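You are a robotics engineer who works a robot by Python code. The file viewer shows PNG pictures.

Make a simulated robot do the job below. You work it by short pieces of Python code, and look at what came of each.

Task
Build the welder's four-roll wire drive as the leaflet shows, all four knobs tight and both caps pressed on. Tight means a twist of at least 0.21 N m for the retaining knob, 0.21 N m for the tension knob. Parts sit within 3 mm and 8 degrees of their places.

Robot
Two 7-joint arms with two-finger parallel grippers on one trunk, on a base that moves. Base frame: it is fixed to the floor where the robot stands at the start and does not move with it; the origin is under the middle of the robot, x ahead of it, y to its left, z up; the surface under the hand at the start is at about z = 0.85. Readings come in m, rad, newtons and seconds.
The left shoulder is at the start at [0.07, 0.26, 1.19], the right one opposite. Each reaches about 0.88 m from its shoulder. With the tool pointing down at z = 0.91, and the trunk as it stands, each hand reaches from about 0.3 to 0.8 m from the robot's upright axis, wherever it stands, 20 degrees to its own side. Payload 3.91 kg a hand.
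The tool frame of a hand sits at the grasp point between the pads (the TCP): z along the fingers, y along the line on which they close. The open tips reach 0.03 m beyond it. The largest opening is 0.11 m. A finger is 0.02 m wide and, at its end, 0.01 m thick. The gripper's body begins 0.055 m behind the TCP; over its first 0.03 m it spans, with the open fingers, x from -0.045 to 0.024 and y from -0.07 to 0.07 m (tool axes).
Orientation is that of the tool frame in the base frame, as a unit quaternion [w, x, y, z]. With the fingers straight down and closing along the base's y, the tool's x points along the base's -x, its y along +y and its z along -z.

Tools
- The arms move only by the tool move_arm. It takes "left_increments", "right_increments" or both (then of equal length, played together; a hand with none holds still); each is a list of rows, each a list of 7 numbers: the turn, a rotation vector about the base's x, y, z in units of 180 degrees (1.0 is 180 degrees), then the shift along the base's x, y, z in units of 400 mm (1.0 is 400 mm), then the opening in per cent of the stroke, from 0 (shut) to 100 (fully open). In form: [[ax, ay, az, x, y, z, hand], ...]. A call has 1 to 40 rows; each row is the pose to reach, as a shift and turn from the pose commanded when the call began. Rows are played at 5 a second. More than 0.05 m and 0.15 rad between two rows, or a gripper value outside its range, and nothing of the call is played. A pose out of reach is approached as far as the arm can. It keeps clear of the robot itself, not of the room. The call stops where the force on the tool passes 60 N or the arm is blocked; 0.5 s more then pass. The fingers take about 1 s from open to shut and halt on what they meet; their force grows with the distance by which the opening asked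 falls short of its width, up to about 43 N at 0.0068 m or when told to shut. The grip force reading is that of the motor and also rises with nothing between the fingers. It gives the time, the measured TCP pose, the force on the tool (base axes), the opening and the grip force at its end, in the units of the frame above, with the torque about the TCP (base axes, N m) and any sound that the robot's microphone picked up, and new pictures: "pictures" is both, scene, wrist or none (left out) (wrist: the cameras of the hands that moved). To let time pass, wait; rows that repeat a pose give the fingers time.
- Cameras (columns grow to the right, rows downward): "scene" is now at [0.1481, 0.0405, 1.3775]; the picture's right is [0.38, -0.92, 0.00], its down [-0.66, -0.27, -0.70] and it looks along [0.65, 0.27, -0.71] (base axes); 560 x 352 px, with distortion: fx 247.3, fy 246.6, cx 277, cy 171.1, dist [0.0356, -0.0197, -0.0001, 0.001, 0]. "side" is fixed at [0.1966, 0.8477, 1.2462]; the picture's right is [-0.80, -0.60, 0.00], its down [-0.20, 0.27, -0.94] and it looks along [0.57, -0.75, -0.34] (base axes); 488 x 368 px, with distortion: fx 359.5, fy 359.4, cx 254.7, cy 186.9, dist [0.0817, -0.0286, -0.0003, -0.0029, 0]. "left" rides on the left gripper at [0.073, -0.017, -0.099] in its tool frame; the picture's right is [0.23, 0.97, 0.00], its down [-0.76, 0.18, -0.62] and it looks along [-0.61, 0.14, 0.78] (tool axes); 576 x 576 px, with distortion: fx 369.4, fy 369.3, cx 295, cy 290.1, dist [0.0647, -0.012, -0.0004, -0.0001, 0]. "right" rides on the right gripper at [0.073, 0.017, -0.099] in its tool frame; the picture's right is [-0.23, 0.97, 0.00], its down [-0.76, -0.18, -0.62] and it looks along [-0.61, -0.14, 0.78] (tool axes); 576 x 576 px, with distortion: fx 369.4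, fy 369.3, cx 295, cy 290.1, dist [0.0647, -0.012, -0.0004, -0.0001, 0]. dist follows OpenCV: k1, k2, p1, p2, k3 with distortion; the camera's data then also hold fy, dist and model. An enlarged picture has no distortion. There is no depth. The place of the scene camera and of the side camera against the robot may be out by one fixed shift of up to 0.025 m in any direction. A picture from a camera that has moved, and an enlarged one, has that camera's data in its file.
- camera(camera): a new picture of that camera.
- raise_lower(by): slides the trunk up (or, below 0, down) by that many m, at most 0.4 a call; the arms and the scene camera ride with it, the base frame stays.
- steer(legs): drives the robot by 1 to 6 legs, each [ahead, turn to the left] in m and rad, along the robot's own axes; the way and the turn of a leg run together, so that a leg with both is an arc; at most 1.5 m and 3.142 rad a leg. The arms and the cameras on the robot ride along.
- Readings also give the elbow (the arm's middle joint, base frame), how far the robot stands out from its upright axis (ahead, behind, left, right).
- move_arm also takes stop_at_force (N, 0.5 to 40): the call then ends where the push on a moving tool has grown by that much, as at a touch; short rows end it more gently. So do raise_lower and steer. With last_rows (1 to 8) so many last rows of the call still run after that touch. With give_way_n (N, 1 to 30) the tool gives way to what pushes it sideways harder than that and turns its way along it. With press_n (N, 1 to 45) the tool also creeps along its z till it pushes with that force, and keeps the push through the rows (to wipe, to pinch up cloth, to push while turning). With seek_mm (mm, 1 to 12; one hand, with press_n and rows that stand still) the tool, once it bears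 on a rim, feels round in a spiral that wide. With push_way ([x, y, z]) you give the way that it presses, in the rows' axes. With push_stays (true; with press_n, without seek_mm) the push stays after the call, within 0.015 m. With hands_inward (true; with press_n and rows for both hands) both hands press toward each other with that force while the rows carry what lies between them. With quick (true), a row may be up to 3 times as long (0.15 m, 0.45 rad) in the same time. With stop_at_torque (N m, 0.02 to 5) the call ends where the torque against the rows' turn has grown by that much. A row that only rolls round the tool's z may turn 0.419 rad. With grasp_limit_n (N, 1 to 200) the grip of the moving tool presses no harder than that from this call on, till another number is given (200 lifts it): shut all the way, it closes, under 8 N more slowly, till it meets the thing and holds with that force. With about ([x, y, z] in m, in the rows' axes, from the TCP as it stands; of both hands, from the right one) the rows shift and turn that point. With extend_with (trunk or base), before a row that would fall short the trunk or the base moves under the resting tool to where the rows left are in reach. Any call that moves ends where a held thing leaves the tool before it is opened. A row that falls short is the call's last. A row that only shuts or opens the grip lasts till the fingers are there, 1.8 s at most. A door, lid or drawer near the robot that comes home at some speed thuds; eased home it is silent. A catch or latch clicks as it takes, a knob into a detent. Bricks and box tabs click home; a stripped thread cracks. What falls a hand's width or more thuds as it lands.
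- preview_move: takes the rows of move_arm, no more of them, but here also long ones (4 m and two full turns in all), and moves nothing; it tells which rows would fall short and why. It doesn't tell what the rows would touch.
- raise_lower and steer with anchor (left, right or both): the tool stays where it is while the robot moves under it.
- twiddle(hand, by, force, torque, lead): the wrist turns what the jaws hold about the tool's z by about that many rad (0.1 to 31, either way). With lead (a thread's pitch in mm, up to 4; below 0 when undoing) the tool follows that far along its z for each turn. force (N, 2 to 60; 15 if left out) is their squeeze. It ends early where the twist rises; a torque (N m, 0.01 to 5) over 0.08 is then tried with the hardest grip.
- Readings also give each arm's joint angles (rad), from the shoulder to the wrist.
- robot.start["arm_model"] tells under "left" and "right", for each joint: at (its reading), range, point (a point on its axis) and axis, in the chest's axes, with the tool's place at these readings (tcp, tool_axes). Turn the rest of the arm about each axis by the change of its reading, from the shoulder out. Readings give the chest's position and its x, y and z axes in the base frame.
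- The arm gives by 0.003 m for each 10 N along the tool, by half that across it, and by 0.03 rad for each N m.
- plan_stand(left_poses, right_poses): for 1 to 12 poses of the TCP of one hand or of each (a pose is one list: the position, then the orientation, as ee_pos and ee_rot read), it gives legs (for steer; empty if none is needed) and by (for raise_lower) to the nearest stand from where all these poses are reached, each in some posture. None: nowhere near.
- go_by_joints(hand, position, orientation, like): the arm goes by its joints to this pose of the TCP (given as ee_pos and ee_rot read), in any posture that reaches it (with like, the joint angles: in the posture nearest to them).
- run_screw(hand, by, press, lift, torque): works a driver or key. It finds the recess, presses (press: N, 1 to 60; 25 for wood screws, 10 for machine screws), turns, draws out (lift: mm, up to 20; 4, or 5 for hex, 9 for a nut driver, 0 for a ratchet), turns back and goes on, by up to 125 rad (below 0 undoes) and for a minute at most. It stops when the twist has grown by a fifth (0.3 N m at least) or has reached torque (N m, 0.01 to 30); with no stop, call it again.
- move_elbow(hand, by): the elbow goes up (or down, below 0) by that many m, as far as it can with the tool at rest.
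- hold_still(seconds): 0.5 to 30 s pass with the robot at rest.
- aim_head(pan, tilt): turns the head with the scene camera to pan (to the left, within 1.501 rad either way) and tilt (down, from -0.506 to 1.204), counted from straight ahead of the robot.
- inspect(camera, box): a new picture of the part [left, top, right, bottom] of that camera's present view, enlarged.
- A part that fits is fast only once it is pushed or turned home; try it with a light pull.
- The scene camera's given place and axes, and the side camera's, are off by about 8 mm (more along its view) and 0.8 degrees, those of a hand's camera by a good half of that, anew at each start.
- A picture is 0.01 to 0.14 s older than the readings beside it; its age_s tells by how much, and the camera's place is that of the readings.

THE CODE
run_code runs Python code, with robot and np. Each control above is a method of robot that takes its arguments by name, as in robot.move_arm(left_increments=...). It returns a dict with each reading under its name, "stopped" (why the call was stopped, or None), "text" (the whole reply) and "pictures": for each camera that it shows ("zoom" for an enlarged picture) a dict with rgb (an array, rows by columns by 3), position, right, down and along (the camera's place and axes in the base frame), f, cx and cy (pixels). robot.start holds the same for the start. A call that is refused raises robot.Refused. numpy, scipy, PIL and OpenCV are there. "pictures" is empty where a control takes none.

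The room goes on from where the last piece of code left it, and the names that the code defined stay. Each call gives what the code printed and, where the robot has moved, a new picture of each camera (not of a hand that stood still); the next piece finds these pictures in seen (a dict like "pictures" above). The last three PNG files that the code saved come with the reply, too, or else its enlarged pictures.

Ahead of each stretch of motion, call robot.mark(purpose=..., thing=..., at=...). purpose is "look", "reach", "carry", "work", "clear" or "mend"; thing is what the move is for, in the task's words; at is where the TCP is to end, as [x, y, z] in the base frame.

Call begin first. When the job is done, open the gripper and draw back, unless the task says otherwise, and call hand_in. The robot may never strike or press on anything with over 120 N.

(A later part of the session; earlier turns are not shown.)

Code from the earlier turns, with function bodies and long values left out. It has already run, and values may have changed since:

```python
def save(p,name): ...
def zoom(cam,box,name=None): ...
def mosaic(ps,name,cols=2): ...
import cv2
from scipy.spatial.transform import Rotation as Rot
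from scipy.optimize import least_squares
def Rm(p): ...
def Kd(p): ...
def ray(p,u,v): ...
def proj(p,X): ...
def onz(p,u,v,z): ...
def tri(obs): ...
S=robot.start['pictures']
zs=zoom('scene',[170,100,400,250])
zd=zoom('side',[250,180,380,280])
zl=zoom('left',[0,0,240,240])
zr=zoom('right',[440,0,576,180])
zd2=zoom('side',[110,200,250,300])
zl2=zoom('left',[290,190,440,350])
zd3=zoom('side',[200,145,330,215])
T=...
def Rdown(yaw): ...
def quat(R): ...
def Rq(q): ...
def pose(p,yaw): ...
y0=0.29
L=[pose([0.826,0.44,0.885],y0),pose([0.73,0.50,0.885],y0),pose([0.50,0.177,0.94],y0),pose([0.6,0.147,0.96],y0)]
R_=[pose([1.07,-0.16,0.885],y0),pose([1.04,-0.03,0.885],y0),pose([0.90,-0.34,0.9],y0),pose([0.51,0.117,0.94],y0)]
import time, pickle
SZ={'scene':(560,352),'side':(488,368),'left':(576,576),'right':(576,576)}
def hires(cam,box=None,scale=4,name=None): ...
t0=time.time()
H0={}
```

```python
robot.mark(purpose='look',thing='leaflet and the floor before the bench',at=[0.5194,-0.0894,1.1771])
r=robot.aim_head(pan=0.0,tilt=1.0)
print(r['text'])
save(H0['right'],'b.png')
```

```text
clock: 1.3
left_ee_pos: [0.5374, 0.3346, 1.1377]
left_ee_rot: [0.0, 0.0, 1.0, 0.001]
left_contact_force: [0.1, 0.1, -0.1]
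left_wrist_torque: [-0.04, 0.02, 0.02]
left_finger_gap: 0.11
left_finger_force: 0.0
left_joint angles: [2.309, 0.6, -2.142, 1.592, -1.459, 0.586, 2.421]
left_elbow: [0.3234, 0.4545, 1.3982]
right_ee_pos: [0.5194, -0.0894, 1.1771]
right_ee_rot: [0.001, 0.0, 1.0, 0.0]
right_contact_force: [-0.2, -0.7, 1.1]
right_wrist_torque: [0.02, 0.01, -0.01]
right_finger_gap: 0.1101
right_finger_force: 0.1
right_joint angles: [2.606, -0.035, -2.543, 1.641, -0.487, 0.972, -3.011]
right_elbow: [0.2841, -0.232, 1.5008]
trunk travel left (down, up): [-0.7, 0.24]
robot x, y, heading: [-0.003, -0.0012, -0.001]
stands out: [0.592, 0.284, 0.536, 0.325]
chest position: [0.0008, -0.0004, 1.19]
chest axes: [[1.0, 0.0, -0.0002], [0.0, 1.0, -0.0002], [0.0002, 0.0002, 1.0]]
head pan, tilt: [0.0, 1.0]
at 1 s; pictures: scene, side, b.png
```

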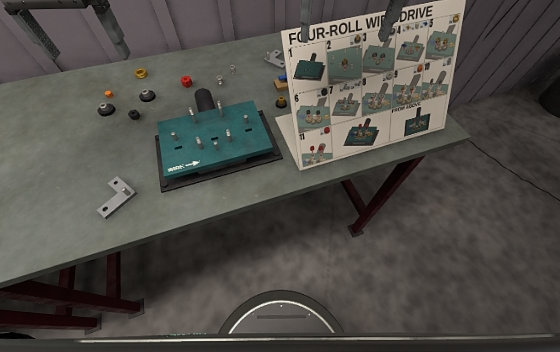

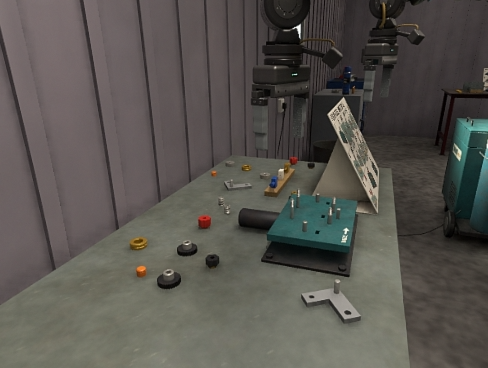

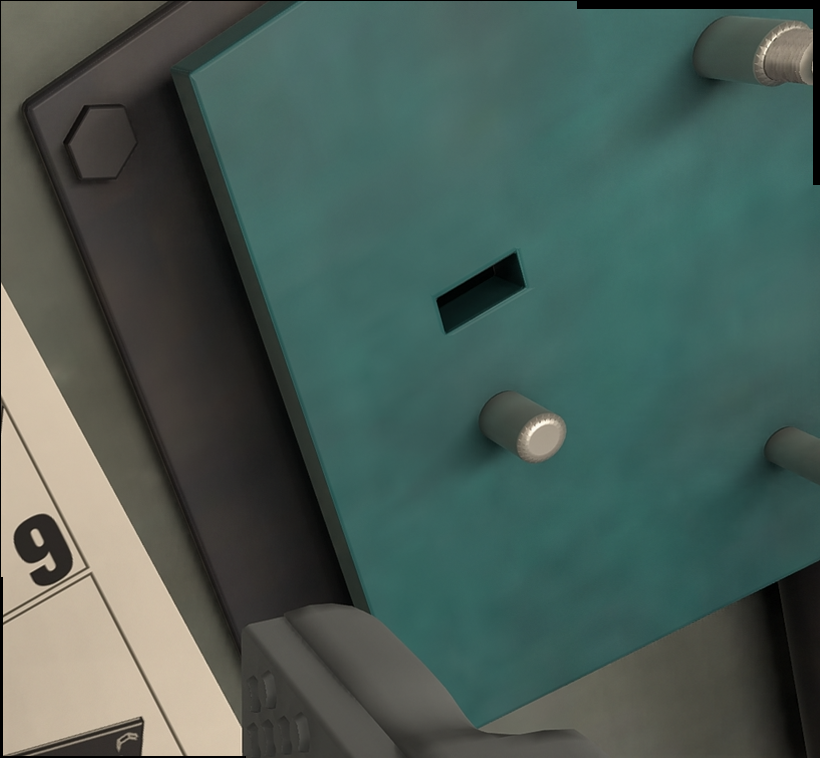

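```python
H1={}
H1['leaf']=hires('scene',[278,0,470,172],6,'a.png')
H1['scene']=hires('scene',[90,45,300,225],6,'b.png')
sc=seen['scene']; print(sc['position'])
for n,(u,v,z) in dict(basefront=(281,290,0.25),basefront0=(281,290,0.35),basel=(220,333,0.3),baser=(343,333,0.3),footR=(356,232,0),footL=(137,310,0),fr=(470,135,0.85),leafBR=(443,127,0.85),leafBL=(299,170,0.85),leafTR=(466,0,1.11),chest=(280,335,1.25)).items(): print(n,onz(sc,u,v,z))
```

```text
[0.1391 0.0003 1.3573]
basefront [ 0.277  -0.0157  0.25  ]
basefront0 [ 0.2646 -0.0143  0.35  ]
basel [0.1336 0.2026 0.3   ]
baser [ 0.1344 -0.2332  0.3   ]
footR [ 0.6038 -0.4419  0.    ]
footL [0.2245 0.6649 0.    ]
fr [ 0.5786 -0.5094  0.85  ]
leafBR [ 0.6073 -0.4493  0.85  ]
leafBL [ 0.4678 -0.0534  0.85  ]
leafTR [ 0.7213 -0.3914  1.11  ]
chest [ 0.1379 -0.0008  1.25  ]
at 1 s; pictures: a.png, b.png
```

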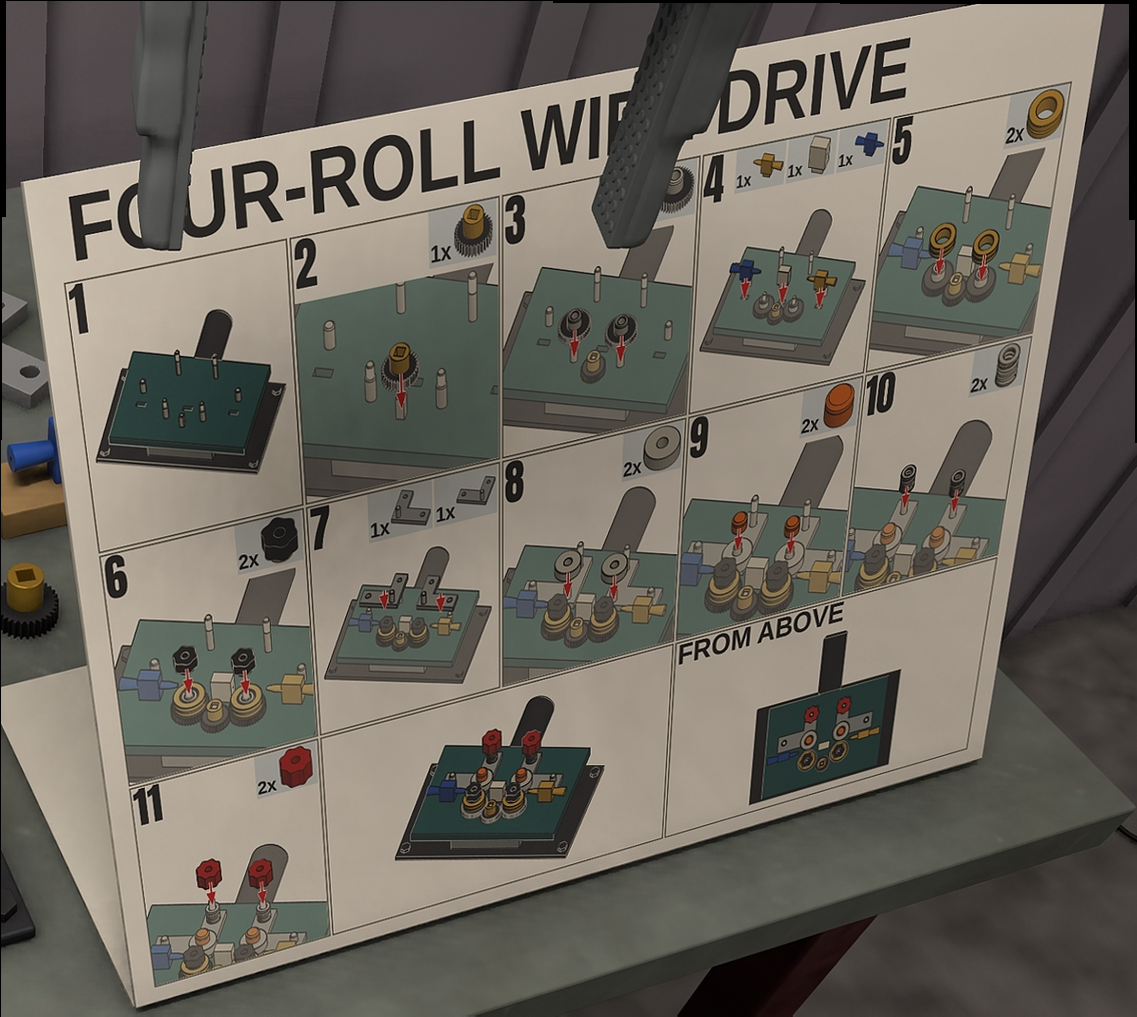

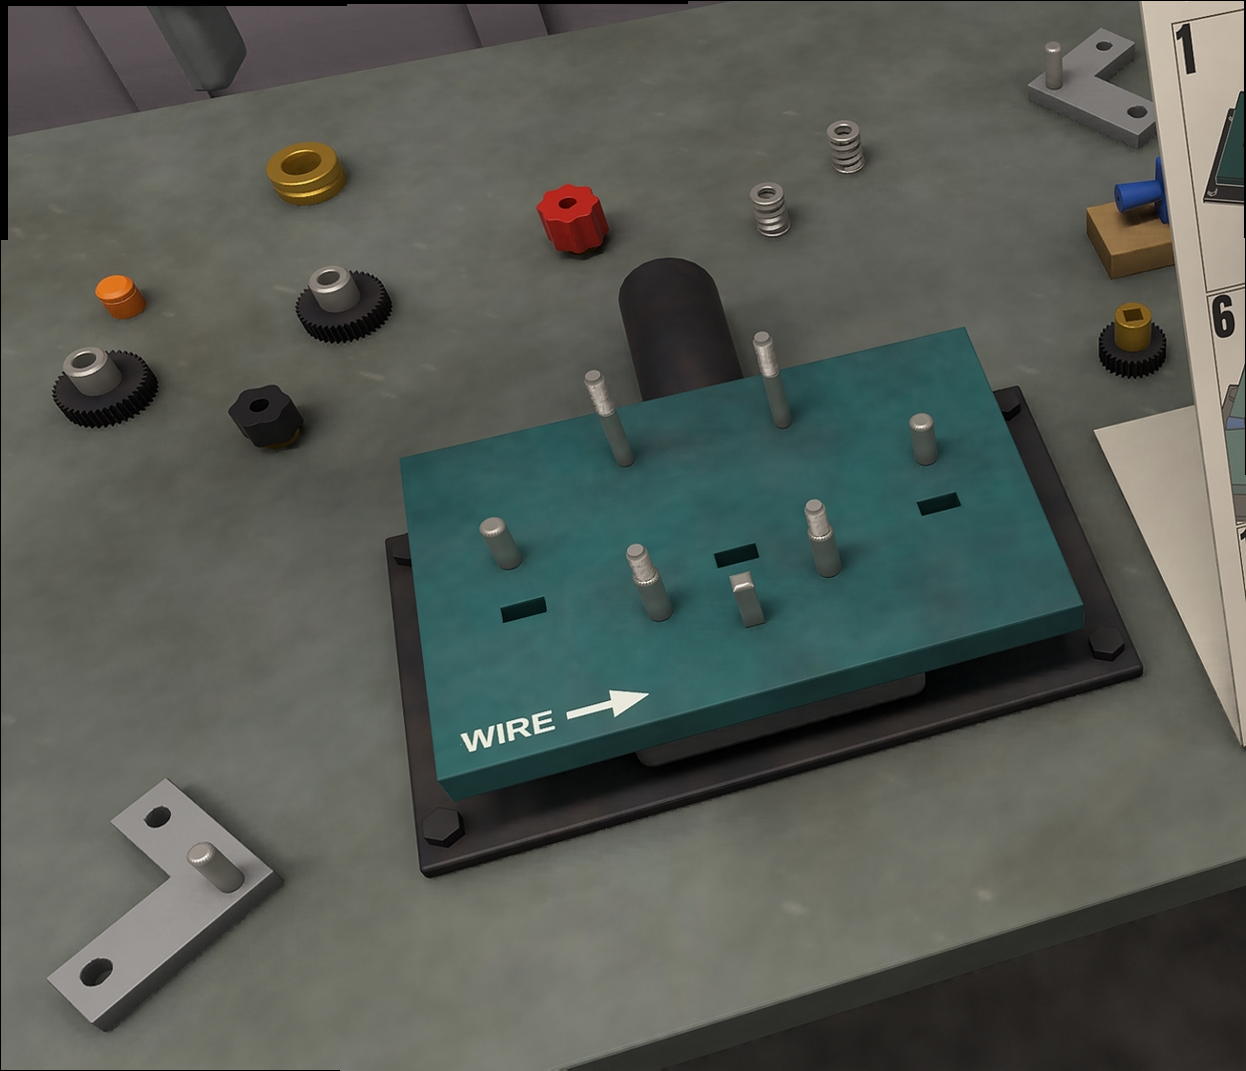

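```python
def meta(p): return {k:v for k,v in p.items() if k!='rgb'}
OBS=[]  # (name, picture meta, u, v, sigma px)
def addobs(p,d,sig=1.5):
    m=meta(p)
    for k,(u,v) in d.items(): OBS.append((k,m,u,v,sig))
addobs(H0['scene'],dict(studL=(697,365),studR=(855,371),pivL=(567,469),pivR=(981,486),postL=(687,534),postR=(861,541),shaft=(771,589),slotL=(567,553),slotC=(770,561),slotR=(975,570),cBL=(505,385),cBR=(1043,405),cFL=(448,688),cFR=(1095,717),bFL=(429,724),bFR=(1103,757),gearA=(285,229),gearB=(492,210),cap1=(327,174),roll1=(501,110),blk1=(404,302),red1=(707,197),spr2=(882,230),spr1=(968,190),cap2=(1332,88),pinion=(1211,435),a1pin=(231,680),a1s=(206,633),a1b=(112,755),a2pin=(1189,162),a2s=(1238,170),a2b=(1256,239)))
addobs(H0['side'],dict(studL=(1031,330),studR=(1069,271),pivL=(1107,465),pivR=(1185,297),postL=(1262,384),postR=(1284,319),shaft=(1312,387),slotL=(1182,529),slotC=(1217,434),slotR=(1246,354),cBL=(879,541),cFL=(1377,615),cFR=(1423,339),bFL=(1332,740),bBL=(893,665),gearA=(288,766),gearB=(396,587),cap1=(127,743),roll1=(109,579),blk1=(549,681),red1=(501,443),spr2=(637,370),spr1=(602,321),cap2=(557,166),pinion=(1045,289),a1pin=(1300,819),a1s=(1146,915),a1b=(1361,1007),a2pin=(663,214),a2s=(645,227),a2b=(756,241)))
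addobs(H0['left'],dict(studL=(392,414),studR=(132,439),pivL=(582,192),slotL=(565,50),slotC=(228,88),cBL=(783,449),bBL=(828,370),blk1=(1011,659),gearA=(1208,767),gearB=(924,835),cap1=(1171,880),roll1=(962,1010),red1=(643,888),spr2=(404,861)))
addobs(H0['right'],dict(pivR=(543,438),slotR=(481,292),cFR=(190,77),bFR=(103,142)))
addobs(H1['scene'],dict(studL=(594,376),studR=(762,337),pivL=(492,525),pivR=(921,420),postL=(637,551),postR=(814,506),shaft=(741,579),slotL=(523,609),slotC=(736,555),slotR=(939,503),cBL=(400,458),cBR=(965,327),cFL=(437,780),cFR=(1083,604),bFL=(441,826),bFR=(1106,642),gearA=(85,361),gearB=(329,277),cap1=(115,287),roll1=(304,163),blk1=(259,405),red1=(568,203),spr2=(766,193),spr1=(843,129),pinion=(1133,314),a1pin=(200,852),a1s=(157,816),a1b=(96,971),a2pin=(1052,46),a2s=(1104,46),a2b=(1137,112)))
CAMS=['scene','side','left','right']
CAL={c:np.zeros(6) for c in CAMS}; CAL['shift']=np.zeros(3)
def corr(p,cal=None):
    cal=cal or CAL; c=p['cam']; R=Rm(p); e=cal[c]
    pos=np.array(p['position'])+R.T@e[:3]
    if c in('scene','side'): pos=pos+cal['shift']
    R2=Rot.from_rotvec(e[3:]).as_matrix()@R
    q=dict(p); q.update(position=pos,right=R2[0],down=R2[1],along=R2[2]); return q
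PT={}
LEVEL=[['slotL','slotC','slotR','cBL','cBR','cFL','cFR'],['studL','studR'],['pivL','pivR'],['postL','postR'],['bFL','bFR','bBL'],['gearA','gearB'],['spr1','spr2'],['cap1','cap2'],['a1s','a1b','a2s','a2b'],['a1pin','a2pin']]
PRI=[]  # extra priors: functions of (P,cal) -> residual list
def BA(verbose=True,posesig=(0.0003,0.001)):
    names=sorted({o[0] for o in OBS if sum(1 for q in OBS if q[0]==o[0])>1})
    obs=[o for o in OBS if o[0] in names]
    for n in names:
        if n not in PT: PT[n]=tri([(corr(o[1]),o[2],o[3]) for o in obs if o[0]==n])[0]
    pics=[]; 
    def key(m): return (m['cam'],)+tuple(np.round(m['position'],4))
    keys=sorted({key(o[1]) for o in obs}); 
    ip=np.array([names.index(o[0]) for o in obs]); ic=np.array([CAMS.index(o[1]['cam']) for o in obs]); ik=np.array([keys.index(key(o[1])) for o in obs])
    Rs=np.array([Rm(o[1]) for o in obs]); ps=np.array([o[1]['position'] for o in obs]); f=np.array([o[1]['f'] for o in obs]); uv=np.array([[o[2]-o[1]['cx'],o[3]-o[1]['cy']] for o in obs]); sg=np.array([o[4] for o in obs])
    nk=len(keys)
    x0=np.concatenate([np.concatenate([CAL[c] for c in CAMS]),CAL['shift'],np.zeros(6*nk)]+[PT[n] for n in names])
    ps_=np.array([.006,.006,.009,.012,.012,.012]*2+[.004,.004,.005,.007,.007,.007]*2+[.012]*3+([posesig[0]]*3+[posesig[1]]*3)*nk)
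    def unpack(x): return x[:24].reshape(4,6),x[24:27],x[27:27+6*nk].reshape(nk,6),x[27+6*nk:].reshape(-1,3)
    def rep(x):
        E,sh,D,P=unpack(x); e=E[ic]+D[ik]
        c=np.einsum('nij,nj->ni',Rs,P[ip]-ps-np.where((ic<2)[:,None],sh,0))-e[:,:3]
        c=Rot.from_rotvec(e[:,3:]).apply(c)
        return c[:,:2]/c[:,2:]*f[:,None]-uv
    def res(x):
        E,sh,D,P=unpack(x); Pd=dict(zip(names,P)); r=[(rep(x)/sg[:,None]).ravel(),x[:27+6*nk]/ps_]
        for g in LEVEL:
            z=np.array([Pd[n][2] for n in g if n in Pd])
            if len(z)>1: r.append((z-z.mean())/0.0002)
        cal=dict(zip(CAMS,E))
        for fn in PRI: r.append(np.atleast_1d(fn(Pd,cal)))
        return np.concatenate(r)
    s=least_squares(res,x0,x_scale=1e-3,loss='soft_l1',f_scale=2.5)
    E,sh,D,P=unpack(s.x)
    for i,c in enumerate(CAMS): CAL[c]=E[i].copy()
    CAL['shift']=sh.copy(); PT.update(dict(zip(names,P.copy())))
    cov=np.linalg.inv(s.jac.T@s.jac); sd=np.sqrt(np.diag(cov)); global SD,DK; SD=dict(zip(names,sd[27+6*nk:].reshape(-1,3))); DK=dict(zip(keys,D))
    rr=rep(s.x)
    if verbose:
        for i,c in enumerate(CAMS): print(c,(E[i]*1000).round(1),'+-',(sd[6*i:6*i+6]*1000).round(1))
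        print('shift',sh*1000,'rms',np.sqrt((rr**2).mean()))
        print('outliers',[(o[0],o[1]['cam'],list(r_.round(0))) for o,r_ in zip(obs,rr) if np.abs(r_).max()>3*o[4]])
BA()
d=PT['slotR']-PT['slotL']; ang=np.arctan2(d[0],-d[1]); print('angle',ang,np.degrees(ang))
eu=np.array([np.sin(ang),-np.cos(ang),0]); ev=np.array([np.cos(ang),np.sin(ang),0])
for n,p in PT.items(): q=p-PT['slotC']; print(n,p,(SD[n]*1000).round(1),np.round([q@eu*1000,q@ev*1000,q[2]*1000],1))
```

```text
scene [ 2.3  0.8 -1.5  2.8 -4.  -7.5] +- [2.8 3.2 3.5 2.1 3.4 3.3]
side [-1.2  1.1 -9.4  2.8 -3.7 -2.7] +- [4.7 4.4 5.1 1.6 4.5 2.4]
left [-3.8 -4.3 -4.1  2.6 -0.4  5.2] +- [3.6 3.4 3.8 3.5 4.  3.8]
right [ 4.1  2.7  3.5  2.7 -1.7 -6.2] +- [3.6 3.4 3.8 6.2 5.8 5.7]
shift [-3.9873 17.0912  5.2498] rms 0.48199822269795545
outliers []
angle 0.3246759218563605 18.60256003188878
a1b [0.3607 0.3898 0.8582] [3.7 3.9 4.9] [-266.2  -80.1  -44.7]
a1pin [0.3982 0.3512 0.8817] [3.6 3.8 4.8] [-217.7  -56.9  -21.2]
a1s [0.427  0.3895 0.8582] [3.6 3.9 4.9] [-244.8  -17.3  -44.7]
a2b [ 0.881  -0.0065  0.8582] [5.7 4.1 4.9] [275.3 286.7 -44.7]
a2pin [0.9068 0.0406 0.8817] [5.8 4.  4.8] [238.9 326.1 -21.2]
a2s [0.9451 0.0115 0.8582] [6.2 4.1 4.9] [278.7 353.1 -44.7]
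bBL [0.5629 0.3226 0.8614] [3.8 3.7 4.9] [-138.    90.2  -41.5]
bFL [0.4204 0.2748 0.8613] [3.6 3.6 4.9] [-138.2  -60.2  -41.6]
bFR [0.5079 0.0131 0.8613] [3.8 3.6 4.9] [137.7 -60.8 -41.6]
blk1 [0.6442 0.4099 0.8684] [4.1 4.1 4.8] [-194.9  195.   -34.5]
cBL [0.5762 0.3132 0.9028] [3.8 3.7 4.6] [-124.9   99.8   -0.1]
cBR [0.6555 0.0763 0.9029] [4.2 3.6 4.6] [125.   99.3  -0. ]
cFL [0.4155 0.2589 0.9028] [3.5 3.5 4.6] [-124.7  -69.8   -0.1]
cFR [0.4952 0.0225 0.9029] [3.6 3.5 4.6] [124.9 -69.8   0. ]
cap1 [0.7351 0.5135 0.8619] [4.6 4.8 4.9] [-264.   314.2  -41. ]
cap2 [ 1.0527 -0.033   0.8619] [7.1 4.5 4.9] [355.2 440.9 -41. ]
gearA [0.6708 0.4997 0.8715] [4.3 4.6 4.8] [-271.5  248.9  -31.4]
gearB [0.7293 0.3996 0.8716] [4.5 4.2 4.8] [-157.9  272.4  -31.3]
pinion [ 0.6961 -0.0014  0.8739] [4.6 3.8 4.9] [211.5 113.1 -29. ]
pivL [0.5196 0.254  0.9247] [3.6 3.5 4.5] [-86.9  27.2  21.8]
pivR [0.5751 0.0891 0.9247] [3.8 3.5 4.5] [87.2 27.2 21.8]
postL [0.4929 0.1889 0.9402] [3.6 3.4 4.5] [-33.6 -18.9  37.2]
postR [0.5145 0.1247 0.9402] [3.7 3.4 4.5] [ 34.1 -18.8  37.3]
red1 [0.783  0.29   0.8739] [4.8 3.9 4.8] [-36.9 288.3 -29. ]
roll1 [0.8346 0.4473 0.8617] [5.1 4.6 4.9] [-169.5  387.5  -41.2]
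shaft [0.4892 0.1522 0.9274] [3.6 3.4 4.6] [ -0.  -34.1  24.5]
slotC [0.5215 0.163  0.9029] [3.7 3.4 4.6] [0. 0. 0.]
slotL [0.4944 0.2437 0.9029] [3.6 3.5 4.6] [-85.1   0.    0. ]
slotR [0.5487 0.0825 0.9029] [3.8 3.5 4.6] [85.  0.  0.]
spr1 [0.8493 0.1542 0.87  ] [5.3 3.8 4.8] [112.9 307.8 -32.9]
spr2 [0.7954 0.1899 0.87  ] [4.9 3.7 4.8] [ 61.9 268.1 -32.9]
studL [0.5744 0.2164 0.9506] [3.8 3.5 4.4] [-33.7  67.1  47.7]
studR [0.5959 0.1522 0.9506] [3.8 3.4 4.4] [34.  67.1 47.7]
at 1 s; pictures: none, as the robot has not moved
```

```python
O=PT['slotC'].copy()
def toP(p): q=np.asarray(p)-O; return np.array([q@eu,q@ev,q[2]])*1000
def fromP(u,v,z=0): return O+(eu*u+ev*v+np.array([0,0,z]))/1000
sd_=corr(H0['side'])
for n,(u,v,z) in dict(brg1=(655,105,.862),roll2=(753,131,.862),brg2=(867,177,.862),red2=(1039,80,.874),blk2=(1146,113,.8684)).items():
    PT[n]=onz(sd_,u,v,z); print(n,PT[n],toP(PT[n]).round(1))
s0=corr(H0['scene']); s1=corr(H1['scene']); lf=corr(H1['leaf'])
X,e=tri([(sd_,906,246),(s0,1224,320),(s1,1121,196)]); print('blue mouth',X,e,toP(X))
X,e=tri([(sd_,863,282),(s0,1186,319),(s1,1087,207)]); print('rack BL',X,e,toP(X))
X,e=tri([(sd_,936,290),(s0,1196,369),(s1,1109,250)]); print('rack FL',X,e,toP(X)); zr_=X[2]
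print('rack FR',toP(onz(sd_,1046,148,zr_)))
X,e=tri([(sd_,908,202),(s0,1273,292)]); print('blue top BL',X,e,toP(X)); zg=X[2]
for n,(u,v) in dict(blue=(925,198),white=(964,151),brass=(1000,112)).items(): PT[n]=onz(sd_,u,v,zg); print(n,PT[n],toP(PT[n]).round(1))
X,e=tri([(s0,1340,110),(lf,21,181)]); 
X,e=tri([(corr(dict(S['side'],cam='side')),328,113),(lf,21,181),(s0,1340,110)]); print('leaf TL',X,e,toP(X)); zt=X[2]
print('leaf TR',toP(onz(corr(dict(S['side'],cam='side')),344,96,zt)))
print('leaf BL',toP(onz(lf,136,1006,.852)),'BR',toP(onz(lf,983,759,.852)),'foot',toP(onz(s1,1094,431,.852)))
print('table front',toP(onz(s1,900,958,.85)),'back',toP(onz(s1,100,120,.85)),'robot',toP([0,0,0]))
AM=robot.start['arm_model']
def FK(hand,q,full=False):
    m=AM[hand]; R=np.eye(3); t=np.zeros(3); pts=[];axs=[]
    for i in range(7):
        a=np.array(m['axis'][i]); a=a/np.linalg.norm(a); p=np.array(m['point'][i])
        pts.append(R@p+t); axs.append(R@a)
        th=q[i]-m['at'][i]; Kx=np.array([[0,-a[2],a[1]],[a[2],0,-a[0]],[-a[1],a[0],0]]); Ri=np.eye(3)+np.sin(th)*Kx+(1-np.cos(th))*Kx@Kx
        t=R@(p-Ri@p)+t; R=R@Ri
    p=R@np.array(m['tcp'])+t; Rt=R@np.array(m['tool_axes']).T
    return (p,Rt,np.array(pts),np.array(axs)) if full else (p,Rt)
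def IK(hand,p,R,q0,margin=0.03,iters=80):
    rg=np.array(AM[hand]['range']); lo=rg[:,0]+margin; hi=rg[:,1]-margin; q=np.clip(np.array(q0,float),lo,hi)
    for it in range(iters):
        pp,RR,pts,axs=FK(hand,q,True)
        e=np.r_[p-pp,0.2*Rot.from_matrix(R@RR.T).as_rotvec()]
        if np.linalg.norm(e)<2e-4: return q,True
        J=np.vstack([np.cross(axs,pp-pts).T,0.2*axs.T]); w=np.ones(7)
        for _ in range(3):
            Jw=J*w; dq=w*(Jw.T@np.linalg.solve(Jw@Jw.T+1e-4*np.eye(6),e))
            bad=((q>=hi-1e-6)&(dq>0))|((q<=lo+1e-6)&(dq<0))
            if not bad.any(): break
            w[bad]=0
        s=np.abs(dq).max(); dq*=min(1,0.3/max(s,1e-9)); q=np.clip(q+dq,lo,hi)
    return q,False
for h in('left','right'):
    q=np.array(AM[h]['at']); best=[]
    for j4 in np.linspace(0.035,2.5,8):
        q[3]=j4; _,_,pts,_=FK(h,q,True); best.append(round(np.linalg.norm(pts[5]-pts[1]),3))
    print(h,best)
```

```text
brg1 [ 1.0931 -0.1696  0.862 ] [497.6 435.6 -40.9]
roll2 [ 1.0045 -0.161   0.862 ] [461.2 354.4 -40.9]
brg2 [ 0.8919 -0.1264  0.862 ] [392.5 258.8 -40.9]
red2 [ 0.9006 -0.3352  0.874 ] [593.1 200.3 -28.9]
blk2 [ 0.8151 -0.325   0.8684] [556.2 122.5 -34.5]
blue mouth [0.7756 0.0039 0.881 ] [np.float64(0.3), np.float64(0.7), np.float64(0.9)] [231.9211 190.0562 -21.9557]
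rack BL [0.7903 0.0212 0.8635] [np.float64(0.5), np.float64(0.3), np.float64(0.7)] [220.1715 209.4599 -39.4168]
rack FL [0.7529 0.0104 0.8645] [np.float64(0.8), np.float64(1.1), np.float64(1.8)] [218.5004 170.5946 -38.3815]
rack FR [474.1994 169.3303 -38.3815]
blue top BL [ 0.7865 -0.0142  0.897 ] [np.float64(0.5), np.float64(0.5)] [252.5144 194.5949  -5.9329]
blue [ 0.7841 -0.0259  0.897 ] [262.8 188.6  -5.9]
white [ 0.8131 -0.108   0.897 ] [349.9 189.9  -5.9]
brass [ 0.8387 -0.1866  0.897 ] [432.6 189.1  -5.9]
leaf TL [0.6009 0.0056 1.1146] [np.float64(1.6), np.float64(1.0), np.float64(1.1)] [174.5051  25.0416 211.6832]
leaf TR [625.232   26.7949 211.6832]
leaf BL [ 176.4312 -122.8768  -50.9132] BR [ 596.5536 -124.8297  -50.9132] foot [175.4817  66.1692 -50.9132]
table front [  17.8716 -168.5248  -52.9132] back [-280.7069  484.1685  -52.9132] robot [ -11.8468 -546.2748 -902.9132]
left [np.float64(0.625), np.float64(0.625), np.float64(0.607), np.float64(0.571), np.float64(0.52), np.float64(0.454), np.float64(0.378), np.float64(0.296)]
right [np.float64(0.681), np.float64(0.679), np.float64(0.657), np.float64(0.615), np.float64(0.554), np.float64(0.477), np.float64(0.386), np.float64(0.285)]
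at 1 s; pictures: none, as the robot has not moved
```

```python
rng=np.random.default_rng(0)
def IKany(hand,p,R,n=12,q0=None):
    rg=np.array(AM[hand]['range'])
    for k in range(n):
        s=(q0 if (k==0 and q0 is not None) else rng.uniform(rg[:,0],rg[:,1]))
        q,ok=IK(hand,p,R,s,iters=50)
        if ok: return q
    return None
t0=time.time()
for zr in(-0.30,-0.40):
  for a in(-40,0,30,60):
    d=np.array([np.cos(np.radians(a)),np.sin(np.radians(a)),0]); q=None; last=None
    for rr in np.arange(0.5,0.75,0.01):
        p=np.array([0.07,-0.26,zr])+d*rr
        q2=IKany('right',p,Rdown(np.radians(90)),q0=q,n=8)
        if q2 is None: break
        q=q2; last=rr
    if q is not None:
        _,_,pts,_=FK('right',q,True); print(zr,a,round(last,2),q.round(2),'elbow',pts[3].round(2))
print(time.time()-t0)
for h in('left','right'):
    _,_,pts,axs=FK(h,np.zeros(7),True); print(pts,axs,FK(h,np.zeros(7)))
```

```text
-0.3 -40 0.68 [ 1.27  0.65  0.2   0.18  0.25 -1.51 -2.49] elbow [ 0.36 -0.49 -0.06]
-0.3 0 0.68 [ 1.33  0.03 -0.01  0.18 -0.23 -1.51 -1.36] elbow [ 0.44 -0.27 -0.06]
-0.3 30 0.61 [ 1.67 -0.33 -2.13  0.78 -1.2   0.48  1.17] elbow [ 0.42 -0.11  0.02]
-0.4 -40 0.65 [ 0.93  0.63  0.39  0.43 -0.26 -1.49 -2.03] elbow [ 0.33 -0.49 -0.16]
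-0.4 0 0.65 [ 1.04  0.   -0.    0.48 -0.04 -1.52 -1.53] elbow [ 0.41 -0.26 -0.16]
-0.4 30 0.6 [ 1.5  -0.35 -2.29  0.72 -1.02  0.45  1.22] elbow [ 0.41 -0.11 -0.04]
3.9077765941619873
[[ 0.0698  0.1876  0.0001]
 [ 0.0698  0.26    0.0001]
 [ 0.0699  0.26   -0.1134]
 [ 0.1009  0.2599 -0.3783]
 [ 0.07    0.26   -0.6103]
 [ 0.07    0.26   -0.6879]
 [ 0.07    0.26   -0.7429]] [[ 0.     -1.     -0.0001]
 [ 1.     -0.      0.0001]
 [-0.0002 -0.0001  1.    ]
 [-0.     -1.     -0.0001]
 [ 1.     -0.      0.0002]
 [-0.     -1.     -0.    ]
 [-0.0003 -0.      1.    ]] (array([ 0.07  ,  0.26  , -0.8779]), array([[-1.    ,  0.0002,  0.0003],
       [ 0.0002,  1.    ,  0.    ],
       [-0.0003,  0.    , -1.    ]]))
[[ 0.0698 -0.1879  0.0001]
 [ 0.0698 -0.2603  0.0001]
 [ 0.0698 -0.2603 -0.1134]
 [ 0.1009 -0.2603 -0.3783]
 [ 0.07   -0.2603 -0.6104]
 [ 0.0699 -0.2603 -0.6879]
 [ 0.0699 -0.2603 -0.7429]] [[ 0.     -1.     -0.0001]
 [-1.      0.     -0.0002]
 [ 0.0002  0.0001 -1.    ]
 [-0.0001 -1.     -0.0001]
 [-1.      0.0001 -0.0002]
 [-0.     -1.     -0.0001]
 [ 0.0002  0.     -1.    ]] (array([ 0.0699, -0.2603, -0.8779]), array([[-1.    ,  0.0001,  0.0002],
       [ 0.0001,  1.    ,  0.    ],
       [-0.0002,  0.    , -1.    ]]))
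at 1 s; pictures: none, as the robot has not moved
```

```python
ST=dict(r)
def cur(hand): return np.array(ST[hand+'_ee_pos']),Rq(ST[hand+'_ee_rot'])
def row(p0,R0,p,R,g):
    return [float(a) for a in np.r_[Rot.from_matrix(R@R0.T).as_rotvec()/np.pi,(np.array(p)-p0)/0.4,g]]
def prev(hand,way):
    p0,R0=cur(hand); rows=[row(p0,R0,p,Rdown(np.radians(y)),50) for p,y in way]
    return robot.preview_move(**{hand+'_increments':rows})
x=prev('right',[([0.45,-0.1,1.0],-90),([0.26,0.03,0.88],-90)]); print(x)
for yaw in(-90,-180,-270):
  for X in(0.30,0.26,0.22):
    x=prev('right',[([0.5,-0.1,1.1],yaw/2),([0.45,-0.1,1.0],yaw),([X,0.03,0.98],yaw),([X,0.03,0.88],yaw)]); print('R',yaw,X,x['text'])
    x=prev('left',[([0.5,0.3,1.1],yaw/2),([0.45,0.2,1.0],yaw),([X,0.03,0.98],yaw),([X,0.03,0.88],yaw)]); print('L',yaw,X,x['text'])
```

```text
{'stopped': None, 'text': 'every row is in reach', 'every row is in reach': '', 'pictures': {}}
R -90 0.3 every row is in reach
L -90 0.3 every row is in reach
R -90 0.26 every row is in reach
L -90 0.26 every row is in reach
R -90 0.22 right hand would fall short: row 3 (row 3: the arm would meet the robot's body; short by 0.009 m and 0.0 rad; another posture of the arm reaches the last pose; with extend_with the robot looks for a place from which the rows are in reach)
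L -90 0.22 left hand would fall short: row 3, 4 (row 3: the arm would meet the robot's body; short by 0.08 m and 0.0 rad; another posture of the arm reaches the last pose; with extend_with the robot looks for a place from which the rows are in reach)
R -180 0.3 every row is in reach
L -180 0.3 every row is in reach
R -180 0.26 every row is in reach
L -180 0.26 every row is in reach
R -180 0.22 every row is in reach
L -180 0.22 left hand would fall short: row 3, 4 (row 3: the arm would meet the robot's body; short by 0.068 m and 0.0 rad; another posture of the arm reaches the last pose; with extend_with the robot looks for a place from which the rows are in reach)
R -270 0.3 right hand would fall short: row 2, 3, 4 (row 2: joint 3, 7 at its end (1 is at the shoulder); short by 0.039 m and 1.414 rad; another posture of the arm reaches the last pose; with extend_with the robot looks for a place from which the rows are in reach)
L -270 0.3 left hand would fall short: row 2, 3, 4 (row 2: joint 5, 7 at its end (1 is at the shoulder); short by 0.059 m and 1.536 rad; another posture of the arm reaches the last pose; with extend_with the robot looks for a place from which the rows are in reach)
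R -270 0.26 right hand would fall short: row 2, 3, 4 (row 2: joint 3, 7 at its end (1 is at the shoulder); short by 0.039 m and 1.414 rad; another posture of the arm reaches the last pose; with extend_with the robot looks for a place from which the rows are in reach)
L -270 0.26 left hand would fall short: row 2, 3, 4 (row 2: joint 5, 7 at its end (1 is at the shoulder); short by 0.059 m and 1.536 rad; another posture of the arm reaches the last pose; with extend_with the robot looks for a place from which the rows are in reach)
R -270 0.22 right hand would fall short: row 2, 3, 4 (row 2: joint 3, 7 at its end (1 is at the shoulder); short by 0.039 m and 1.414 rad; another posture of the arm reaches the last pose; with extend_with the robot looks for a place from which the rows are in reach)
L -270 0.22 left hand would fall short: row 2, 3, 4 (row 2: joint 5, 7 at its end (1 is at the shoulder); short by 0.059 m and 1.536 rad; another posture of the arm reaches the last pose; with extend_with the robot looks for a place from which the rows are in reach)
at 1 s; pictures: scene, side
```

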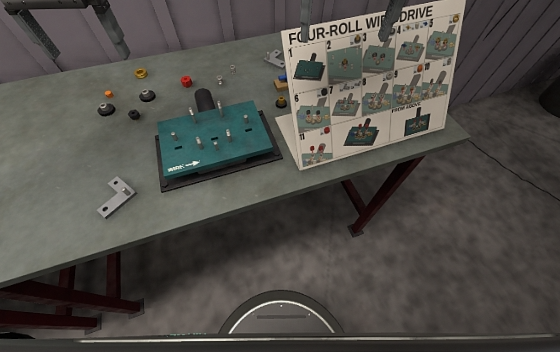

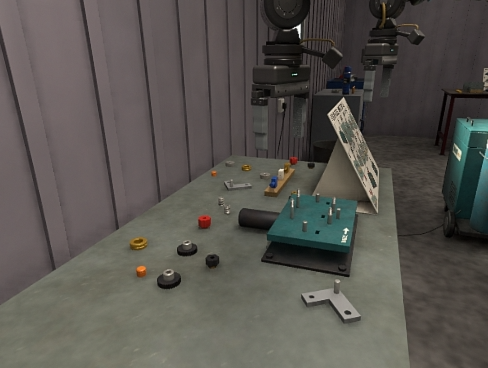

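```python
hs=hires('side',[230,0,440,220],4,'a.png')
s0f=corr(dict(S['scene'],cam='scene')); sdf=corr(dict(S['side'],cam='side'))
# wall ribs: azimuth lines in plate frame
for nm,p,pts in (('scene',s0,[(387,20),(443,20),(672,25),(730,25),(964,30),(1021,30)]),('side',sd_,[(196,20),(213,20),(266,20),(396,20),(410,20),(442,20),(543,20),(553,20),(575,20),(657,20),(666,20)])):
    for u,v in pts:
        o,w=ray(p,u,v); a=toP(o); b=toP(o+w)-a
        print(nm,u,[ (vv,round(a[0]+b[0]*(vv-a[1])/b[1])) for vv in (490,520,560,600)])
```

```text
scene 387 [(490, -262), (520, -271), (560, -282), (600, -293)]
scene 443 [(490, -224), (520, -231), (560, -240), (600, -250)]
scene 672 [(490, -69), (520, -71), (560, -73), (600, -75)]
scene 730 [(490, -30), (520, -30), (560, -31), (600, -32)]
scene 964 [(490, 125), (520, 130), (560, 137), (600, 143)]
scene 1021 [(490, 163), (520, 169), (560, 177), (600, 185)]
side 196 [(490, 72), (520, 116), (560, 175), (600, 234)]
side 213 [(490, 86), (520, 131), (560, 191), (600, 250)]
side 266 [(490, 131), (520, 178), (560, 241), (600, 304)]
side 396 [(490, 260), (520, 314), (560, 386), (600, 457)]
side 410 [(490, 276), (520, 330), (560, 403), (600, 476)]
side 442 [(490, 313), (520, 370), (560, 445), (600, 520)]
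side 543 [(490, 448), (520, 511), (560, 596), (600, 680)]
side 553 [(490, 463), (520, 527), (560, 612), (600, 698)]
side 575 [(490, 496), (520, 562), (560, 650), (600, 738)]
side 657 [(490, 638), (520, 711), (560, 809), (600, 907)]
side 666 [(490, 655), (520, 729), (560, 828), (600, 927)]
at 1 s; pictures: a.png
```

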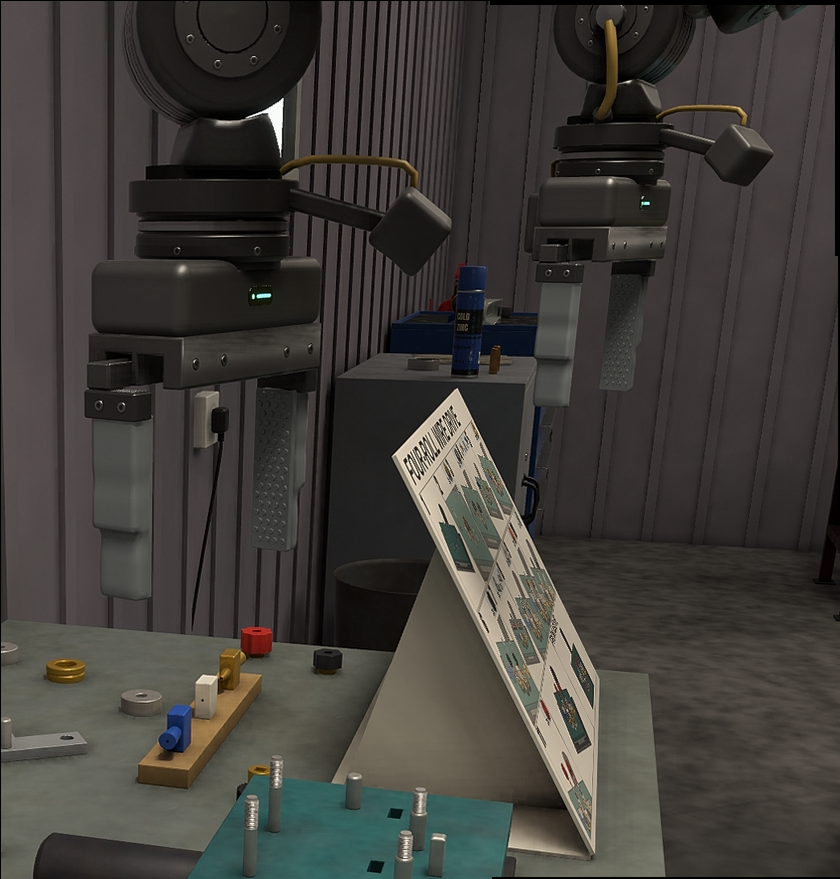

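```python
def rel(u,v,z,C,phi,dz):
    d=np.array([u-C[0],v-C[1]])/1000; c,s=np.cos(np.radians(phi)),np.sin(np.radians(phi))
    return [d@[-s,c],-(d@[c,s]),z-dz]
def test(hand,seq,C,phi,dz,y0=0):
    way=[];yp=0;pp=cur(hand)[0]
    for (u,v,z,y) in seq:
        p=np.array(rel(u,v,z,C,phi,dz)); y=y-phi
        n=int(abs(y-yp)//100)
        for k in range(1,n+1): way.append((pp+(p-pp)*k/(n+1),yp+(y-yp)*k/(n+1)))
        way.append((p,y)); yp=y; pp=p
    return len(way),prev(hand,way)['text'][:260]
C=(30,-305);dz=0.05
print('pinion',test('right',[(211,113,1.0,-90),(211,113,.89,-90),(211,113,1.02,-90),(0,-34,1.02,-90),(0,-34,.94,-90)],C,0,dz))
print('pinion180',test('right',[(211,113,1.0,-180),(211,113,.89,-180),(211,113,1.02,-180),(0,-34,1.02,-180),(0,-34,.94,-180)],C,0,dz))
for y in(-90,-180,-270):
    print('gear',y,test('left',[(-271,249,1.0,y),(-271,249,.89,y),(-158,272,1.0,y),(34,-19,1.02,y),(34,-19,.94,y),(-170,388,1.0,y),(-170,388,.882,y)],C,0,dz))
for y in(-90,-270):
    print('guide',y,test('right',[(263,189,1.05,y),(263,189,.91,y),(263,189,1.0,y),(-85,0,1.0,y),(-85,0,.94,y),(100,150,1.02,y),(433,189,1.0,y),(433,189,.91,y),(461,354,1.0,y),(461,354,.882,y)],C,0,dz))
for y in(-90,-180,-270):
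    print('blk2',y,test('right',[(300,250,1.05,y),(556,122,1.0,y),(556,122,.89,y),(593,200,1.0,y),(593,200,.89,y)],C,0,dz))
for y in(0,-360):
    print('brg1',y,test('right',[(300,250,1.05,y),(498,436,.95,y),(498,436,.882,y),(355,441,.95,y),(355,441,.882,y)],C,24,dz))
```

```text
pinion (5, 'every row is in reach')
pinion180 (6, 'every row is in reach')
gear -90 (7, 'every row is in reach')
gear -180 (8, 'every row is in reach')
gear -270 (9, 'left hand would fall short: row 3, 4, 5, 6, 7, 8, 9 (row 3: joint 5, 7 at its end (1 is at the shoulder); short by 0.015 m and 1.1 rad; another posture of the arm reaches the last pose; with extend_with the robot looks for a place from which the rows are in re')
guide -90 (10, 'every row is in reach')
guide -270 (12, 'right hand would fall short: row 3, 4, 5, 6, 7, 8, 9, 10, 11, 12 (row 3: joint 3, 7 at its end (1 is at the shoulder); short by 0.029 m and 1.763 rad; another posture of the arm reaches the last pose; with extend_with the robot looks for a place from which the')
blk2 -90 (5, 'every row is in reach')
blk2 -180 (6, 'every row is in reach')
blk2 -270 (7, 'right hand would fall short: row 3, 4, 5, 6, 7 (row 3: joint 3, 7 at its end (1 is at the shoulder); short by 0.037 m and 1.937 rad; another posture of the arm reaches the last pose; with extend_with the robot looks for a place from which the rows are in reach')
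brg1 0 (5, 'right hand would fall short: row 1, 2, 3, 4, 5 (row 1: joint 3, 7 at its end (1 is at the shoulder); short by 0.367 m and 0.349 rad; another posture of the arm reaches the last pose; with extend_with the robot looks for a place from which the rows are in reach')
brg1 -360 (8, 'right hand would fall short: row 2, 3, 4, 5, 6, 7, 8 (row 2: joint 3, 7 at its end (1 is at the shoulder); short by 0.075 m and 3.107 rad; another posture of the arm reaches the last pose; with extend_with the robot looks for a place from which the rows are in')
at 1 s; pictures: scene, side
```

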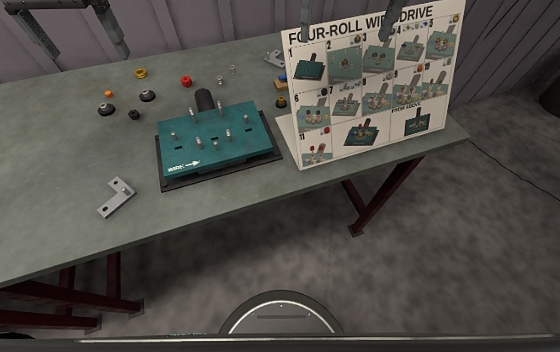

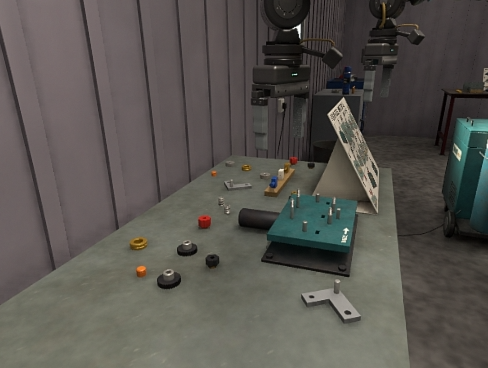

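```python
def yawof(R): return np.degrees(np.arctan2(-R[1,0],-R[0,0]))
def prev(hand,way,ynow=0):
    p0,R0=cur(hand); rows=[[0,0,(y-ynow)/180]+list((np.array(p)-p0)/0.4)+[50] for p,y in way]
    return robot.preview_move(**{hand+'_increments':[[float(a) for a in r_] for r_ in rows]})
for y in(-270,):
    print('gear',y,test('left',[(-271,249,1.0,y),(-271,249,.89,y),(-158,272,1.0,y),(34,-19,1.02,y),(34,-19,.94,y),(-170,388,1.0,y),(-170,388,.882,y)],C,0,dz))
    print('guide',y,test('right',[(263,189,1.05,y),(263,189,.91,y),(263,189,1.0,y),(-85,0,1.0,y),(-85,0,.94,y),(100,150,1.02,y),(433,189,1.0,y),(433,189,.91,y),(461,354,1.0,y),(461,354,.882,y)],C,0,dz))
    print('blk2',y,test('right',[(300,250,1.05,y),(556,122,1.0,y),(556,122,.89,y),(593,200,1.0,y),(593,200,.89,y)],C,0,dz))
for y in(-20,-345,-360):
    print('brg1',y,test('right',[(300,250,1.05,y),(498,436,.95,y),(498,436,.882,y),(355,441,.95,y),(355,441,.882,y)],C,24,dz))
print('plate B',test('right',[(200,250,1.05,-180),(34,19,1.0,-180),(34,19,.94,-180),(-34,19,1.0,-180),(-34,19,.94,-180),(-34,67,.98,-180),(-37,288,.98,-180),(-37,288,.89,-180)],C,24,dz))
print('plate B left',test('left',[(-200,150,1.05,-180),(-34,19,1.0,-180),(-34,19,.94,-180),(-34,67,.98,-180),(-37,288,.98,-180),(-37,288,.89,-180),(-264,314,.98,-180),(-264,314,.882,-180)],C,24,dz))
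```

```text
gear -270 (9, 'every row is in reach')
guide -270 (12, 'every row is in reach')
blk2 -270 (7, 'every row is in reach')
brg1 -20 (5, 'right hand would fall short: row 1, 2, 3, 4, 5 (row 1: joint 3, 7 at its end (1 is at the shoulder); short by 0.073 m and 0.122 rad; another posture of the arm reaches the last pose; with extend_with the robot looks for a place from which the rows are in reach')
brg1 -345 (8, 'every row is in reach')
brg1 -360 (8, 'every row is in reach')
plate B (10, 'right hand would fall short: row 4, 5 (row 4: joint 3, 4 at its end (1 is at the shoulder); short by 0.108 m and 0.017 rad; another posture of the arm reaches the last pose; with extend_with the robot looks for a place from which the rows are in reach)')
plate B left (10, 'left hand would fall short: row 4, 5, 6, 7, 8, 9, 10 (row 4: the arm would meet the other arm; short by 0.216 m and 0.0 rad; another posture of the arm reaches the last pose; with extend_with the robot looks for a place from which the rows are in reach)')
at 1 s; pictures: scene, side
```

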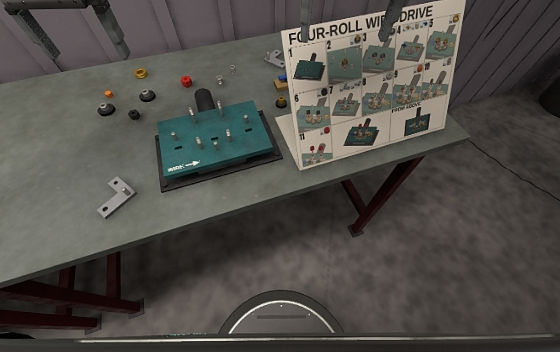

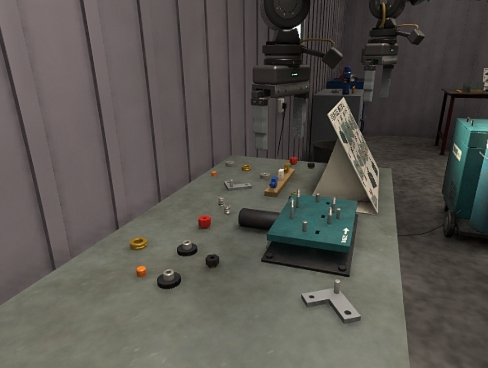

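```python
def upd(r,show=True):
    global ST
    ST={**ST,**{k:v for k,v in r.items() if k not in('pictures',)}}
    return r
def brief(h,r=None):
    p,R=cur(h); tilt=np.degrees(Rot.from_matrix(R@Rdown(np.radians(yawof(R))).T).as_rotvec()[:2])
    print(h,'P',toP(p).round(2),'yawP %.2f'%(yawof(R)-np.degrees(ang)),'tilt',tilt.round(2),'F',ST[h+'_contact_force'],'T',ST[h+'_wrist_torque'],'gap',ST[h+'_finger_gap'],'grip',ST[h+'_finger_force'],'\n   q',ST[h+'_joint angles'],'elb',toP(ST[h+'_elbow']).round(0),'chest',ST['chest position'],'stop',ST['stopped'],'t',ST['clock'])
robot.mark(purpose='reach',thing='drive gear (stand at the bench)',at=[0.765,0.12,1.227])
r=upd(robot.raise_lower(by=0.05)); print(r['stopped'])
r=upd(robot.steer(legs=[[0.249,0.326]])); print(r['text'])
brief('left');brief('right')
```

```text
None
clock: 4.5
left_ee_pos: [0.6549, 0.5202, 1.1891]
left_ee_rot: [0.001, -0.156, 0.988, 0.0]
left_contact_force: [-0.2, -0.2, -0.2]
left_wrist_torque: [0.03, -0.01, -0.01]
left_finger_gap: 0.11
left_finger_force: 0.0
left_joint angles: [2.309, 0.6, -2.14, 1.59, -1.463, 0.588, 2.417]
left_elbow: [0.4158, 0.569, 1.4448]
right_ee_pos: [0.7679, 0.1126, 1.2293]
right_ee_rot: [0.001, -0.156, 0.988, 0.001]
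right_contact_force: [0.6, -0.1, 1.0]
right_wrist_torque: [0.04, -0.01, 0.0]
right_finger_gap: 0.1101
right_finger_force: 0.1
right_joint angles: [2.606, -0.037, -2.545, 1.637, -0.485, 0.976, -3.011]
right_elbow: [0.5873, -0.0917, 1.5498]
trunk travel left (down, up): [-0.749, 0.191]
robot x, y, heading: [0.2455, 0.0368, 0.315]
stands out: [0.59, 0.284, 0.534, 0.326]
chest position: [0.2466, 0.0375, 1.2385]
chest axes: [[0.9515, 0.3077, 0.0016], [-0.3077, 0.9515, 0.0008], [-0.0013, -0.0012, 1.0]]
head pan, tilt: [0.0, 1.0]
left P [-295.95  240.35  286.19] yawP -0.66 tilt [ 0.02 -0.11] F [-0.2, -0.2, -0.2] T [0.03, -0.01, -0.01] gap 0.11 grip 0.0 
   q [2.309, 0.6, -2.14, 1.59, -1.463, 0.588, 2.417] elb [-418.   29.  542.] chest [0.2466, 0.0375, 1.2385] stop None t 4.5
right P [126.4  217.43 326.39] yawP -0.66 tilt [ 0.13 -0.1 ] F [0.6, -0.1, 1.0] T [0.04, -0.01, 0.0] gap 0.1101 grip 0.1 
   q [2.606, -0.037, -2.545, 1.637, -0.485, 0.976, -3.011] elb [262. -19. 647.] chest [0.2466, 0.0375, 1.2385] stop None t 4.5
at 4 s; pictures: scene, right, left, side
```

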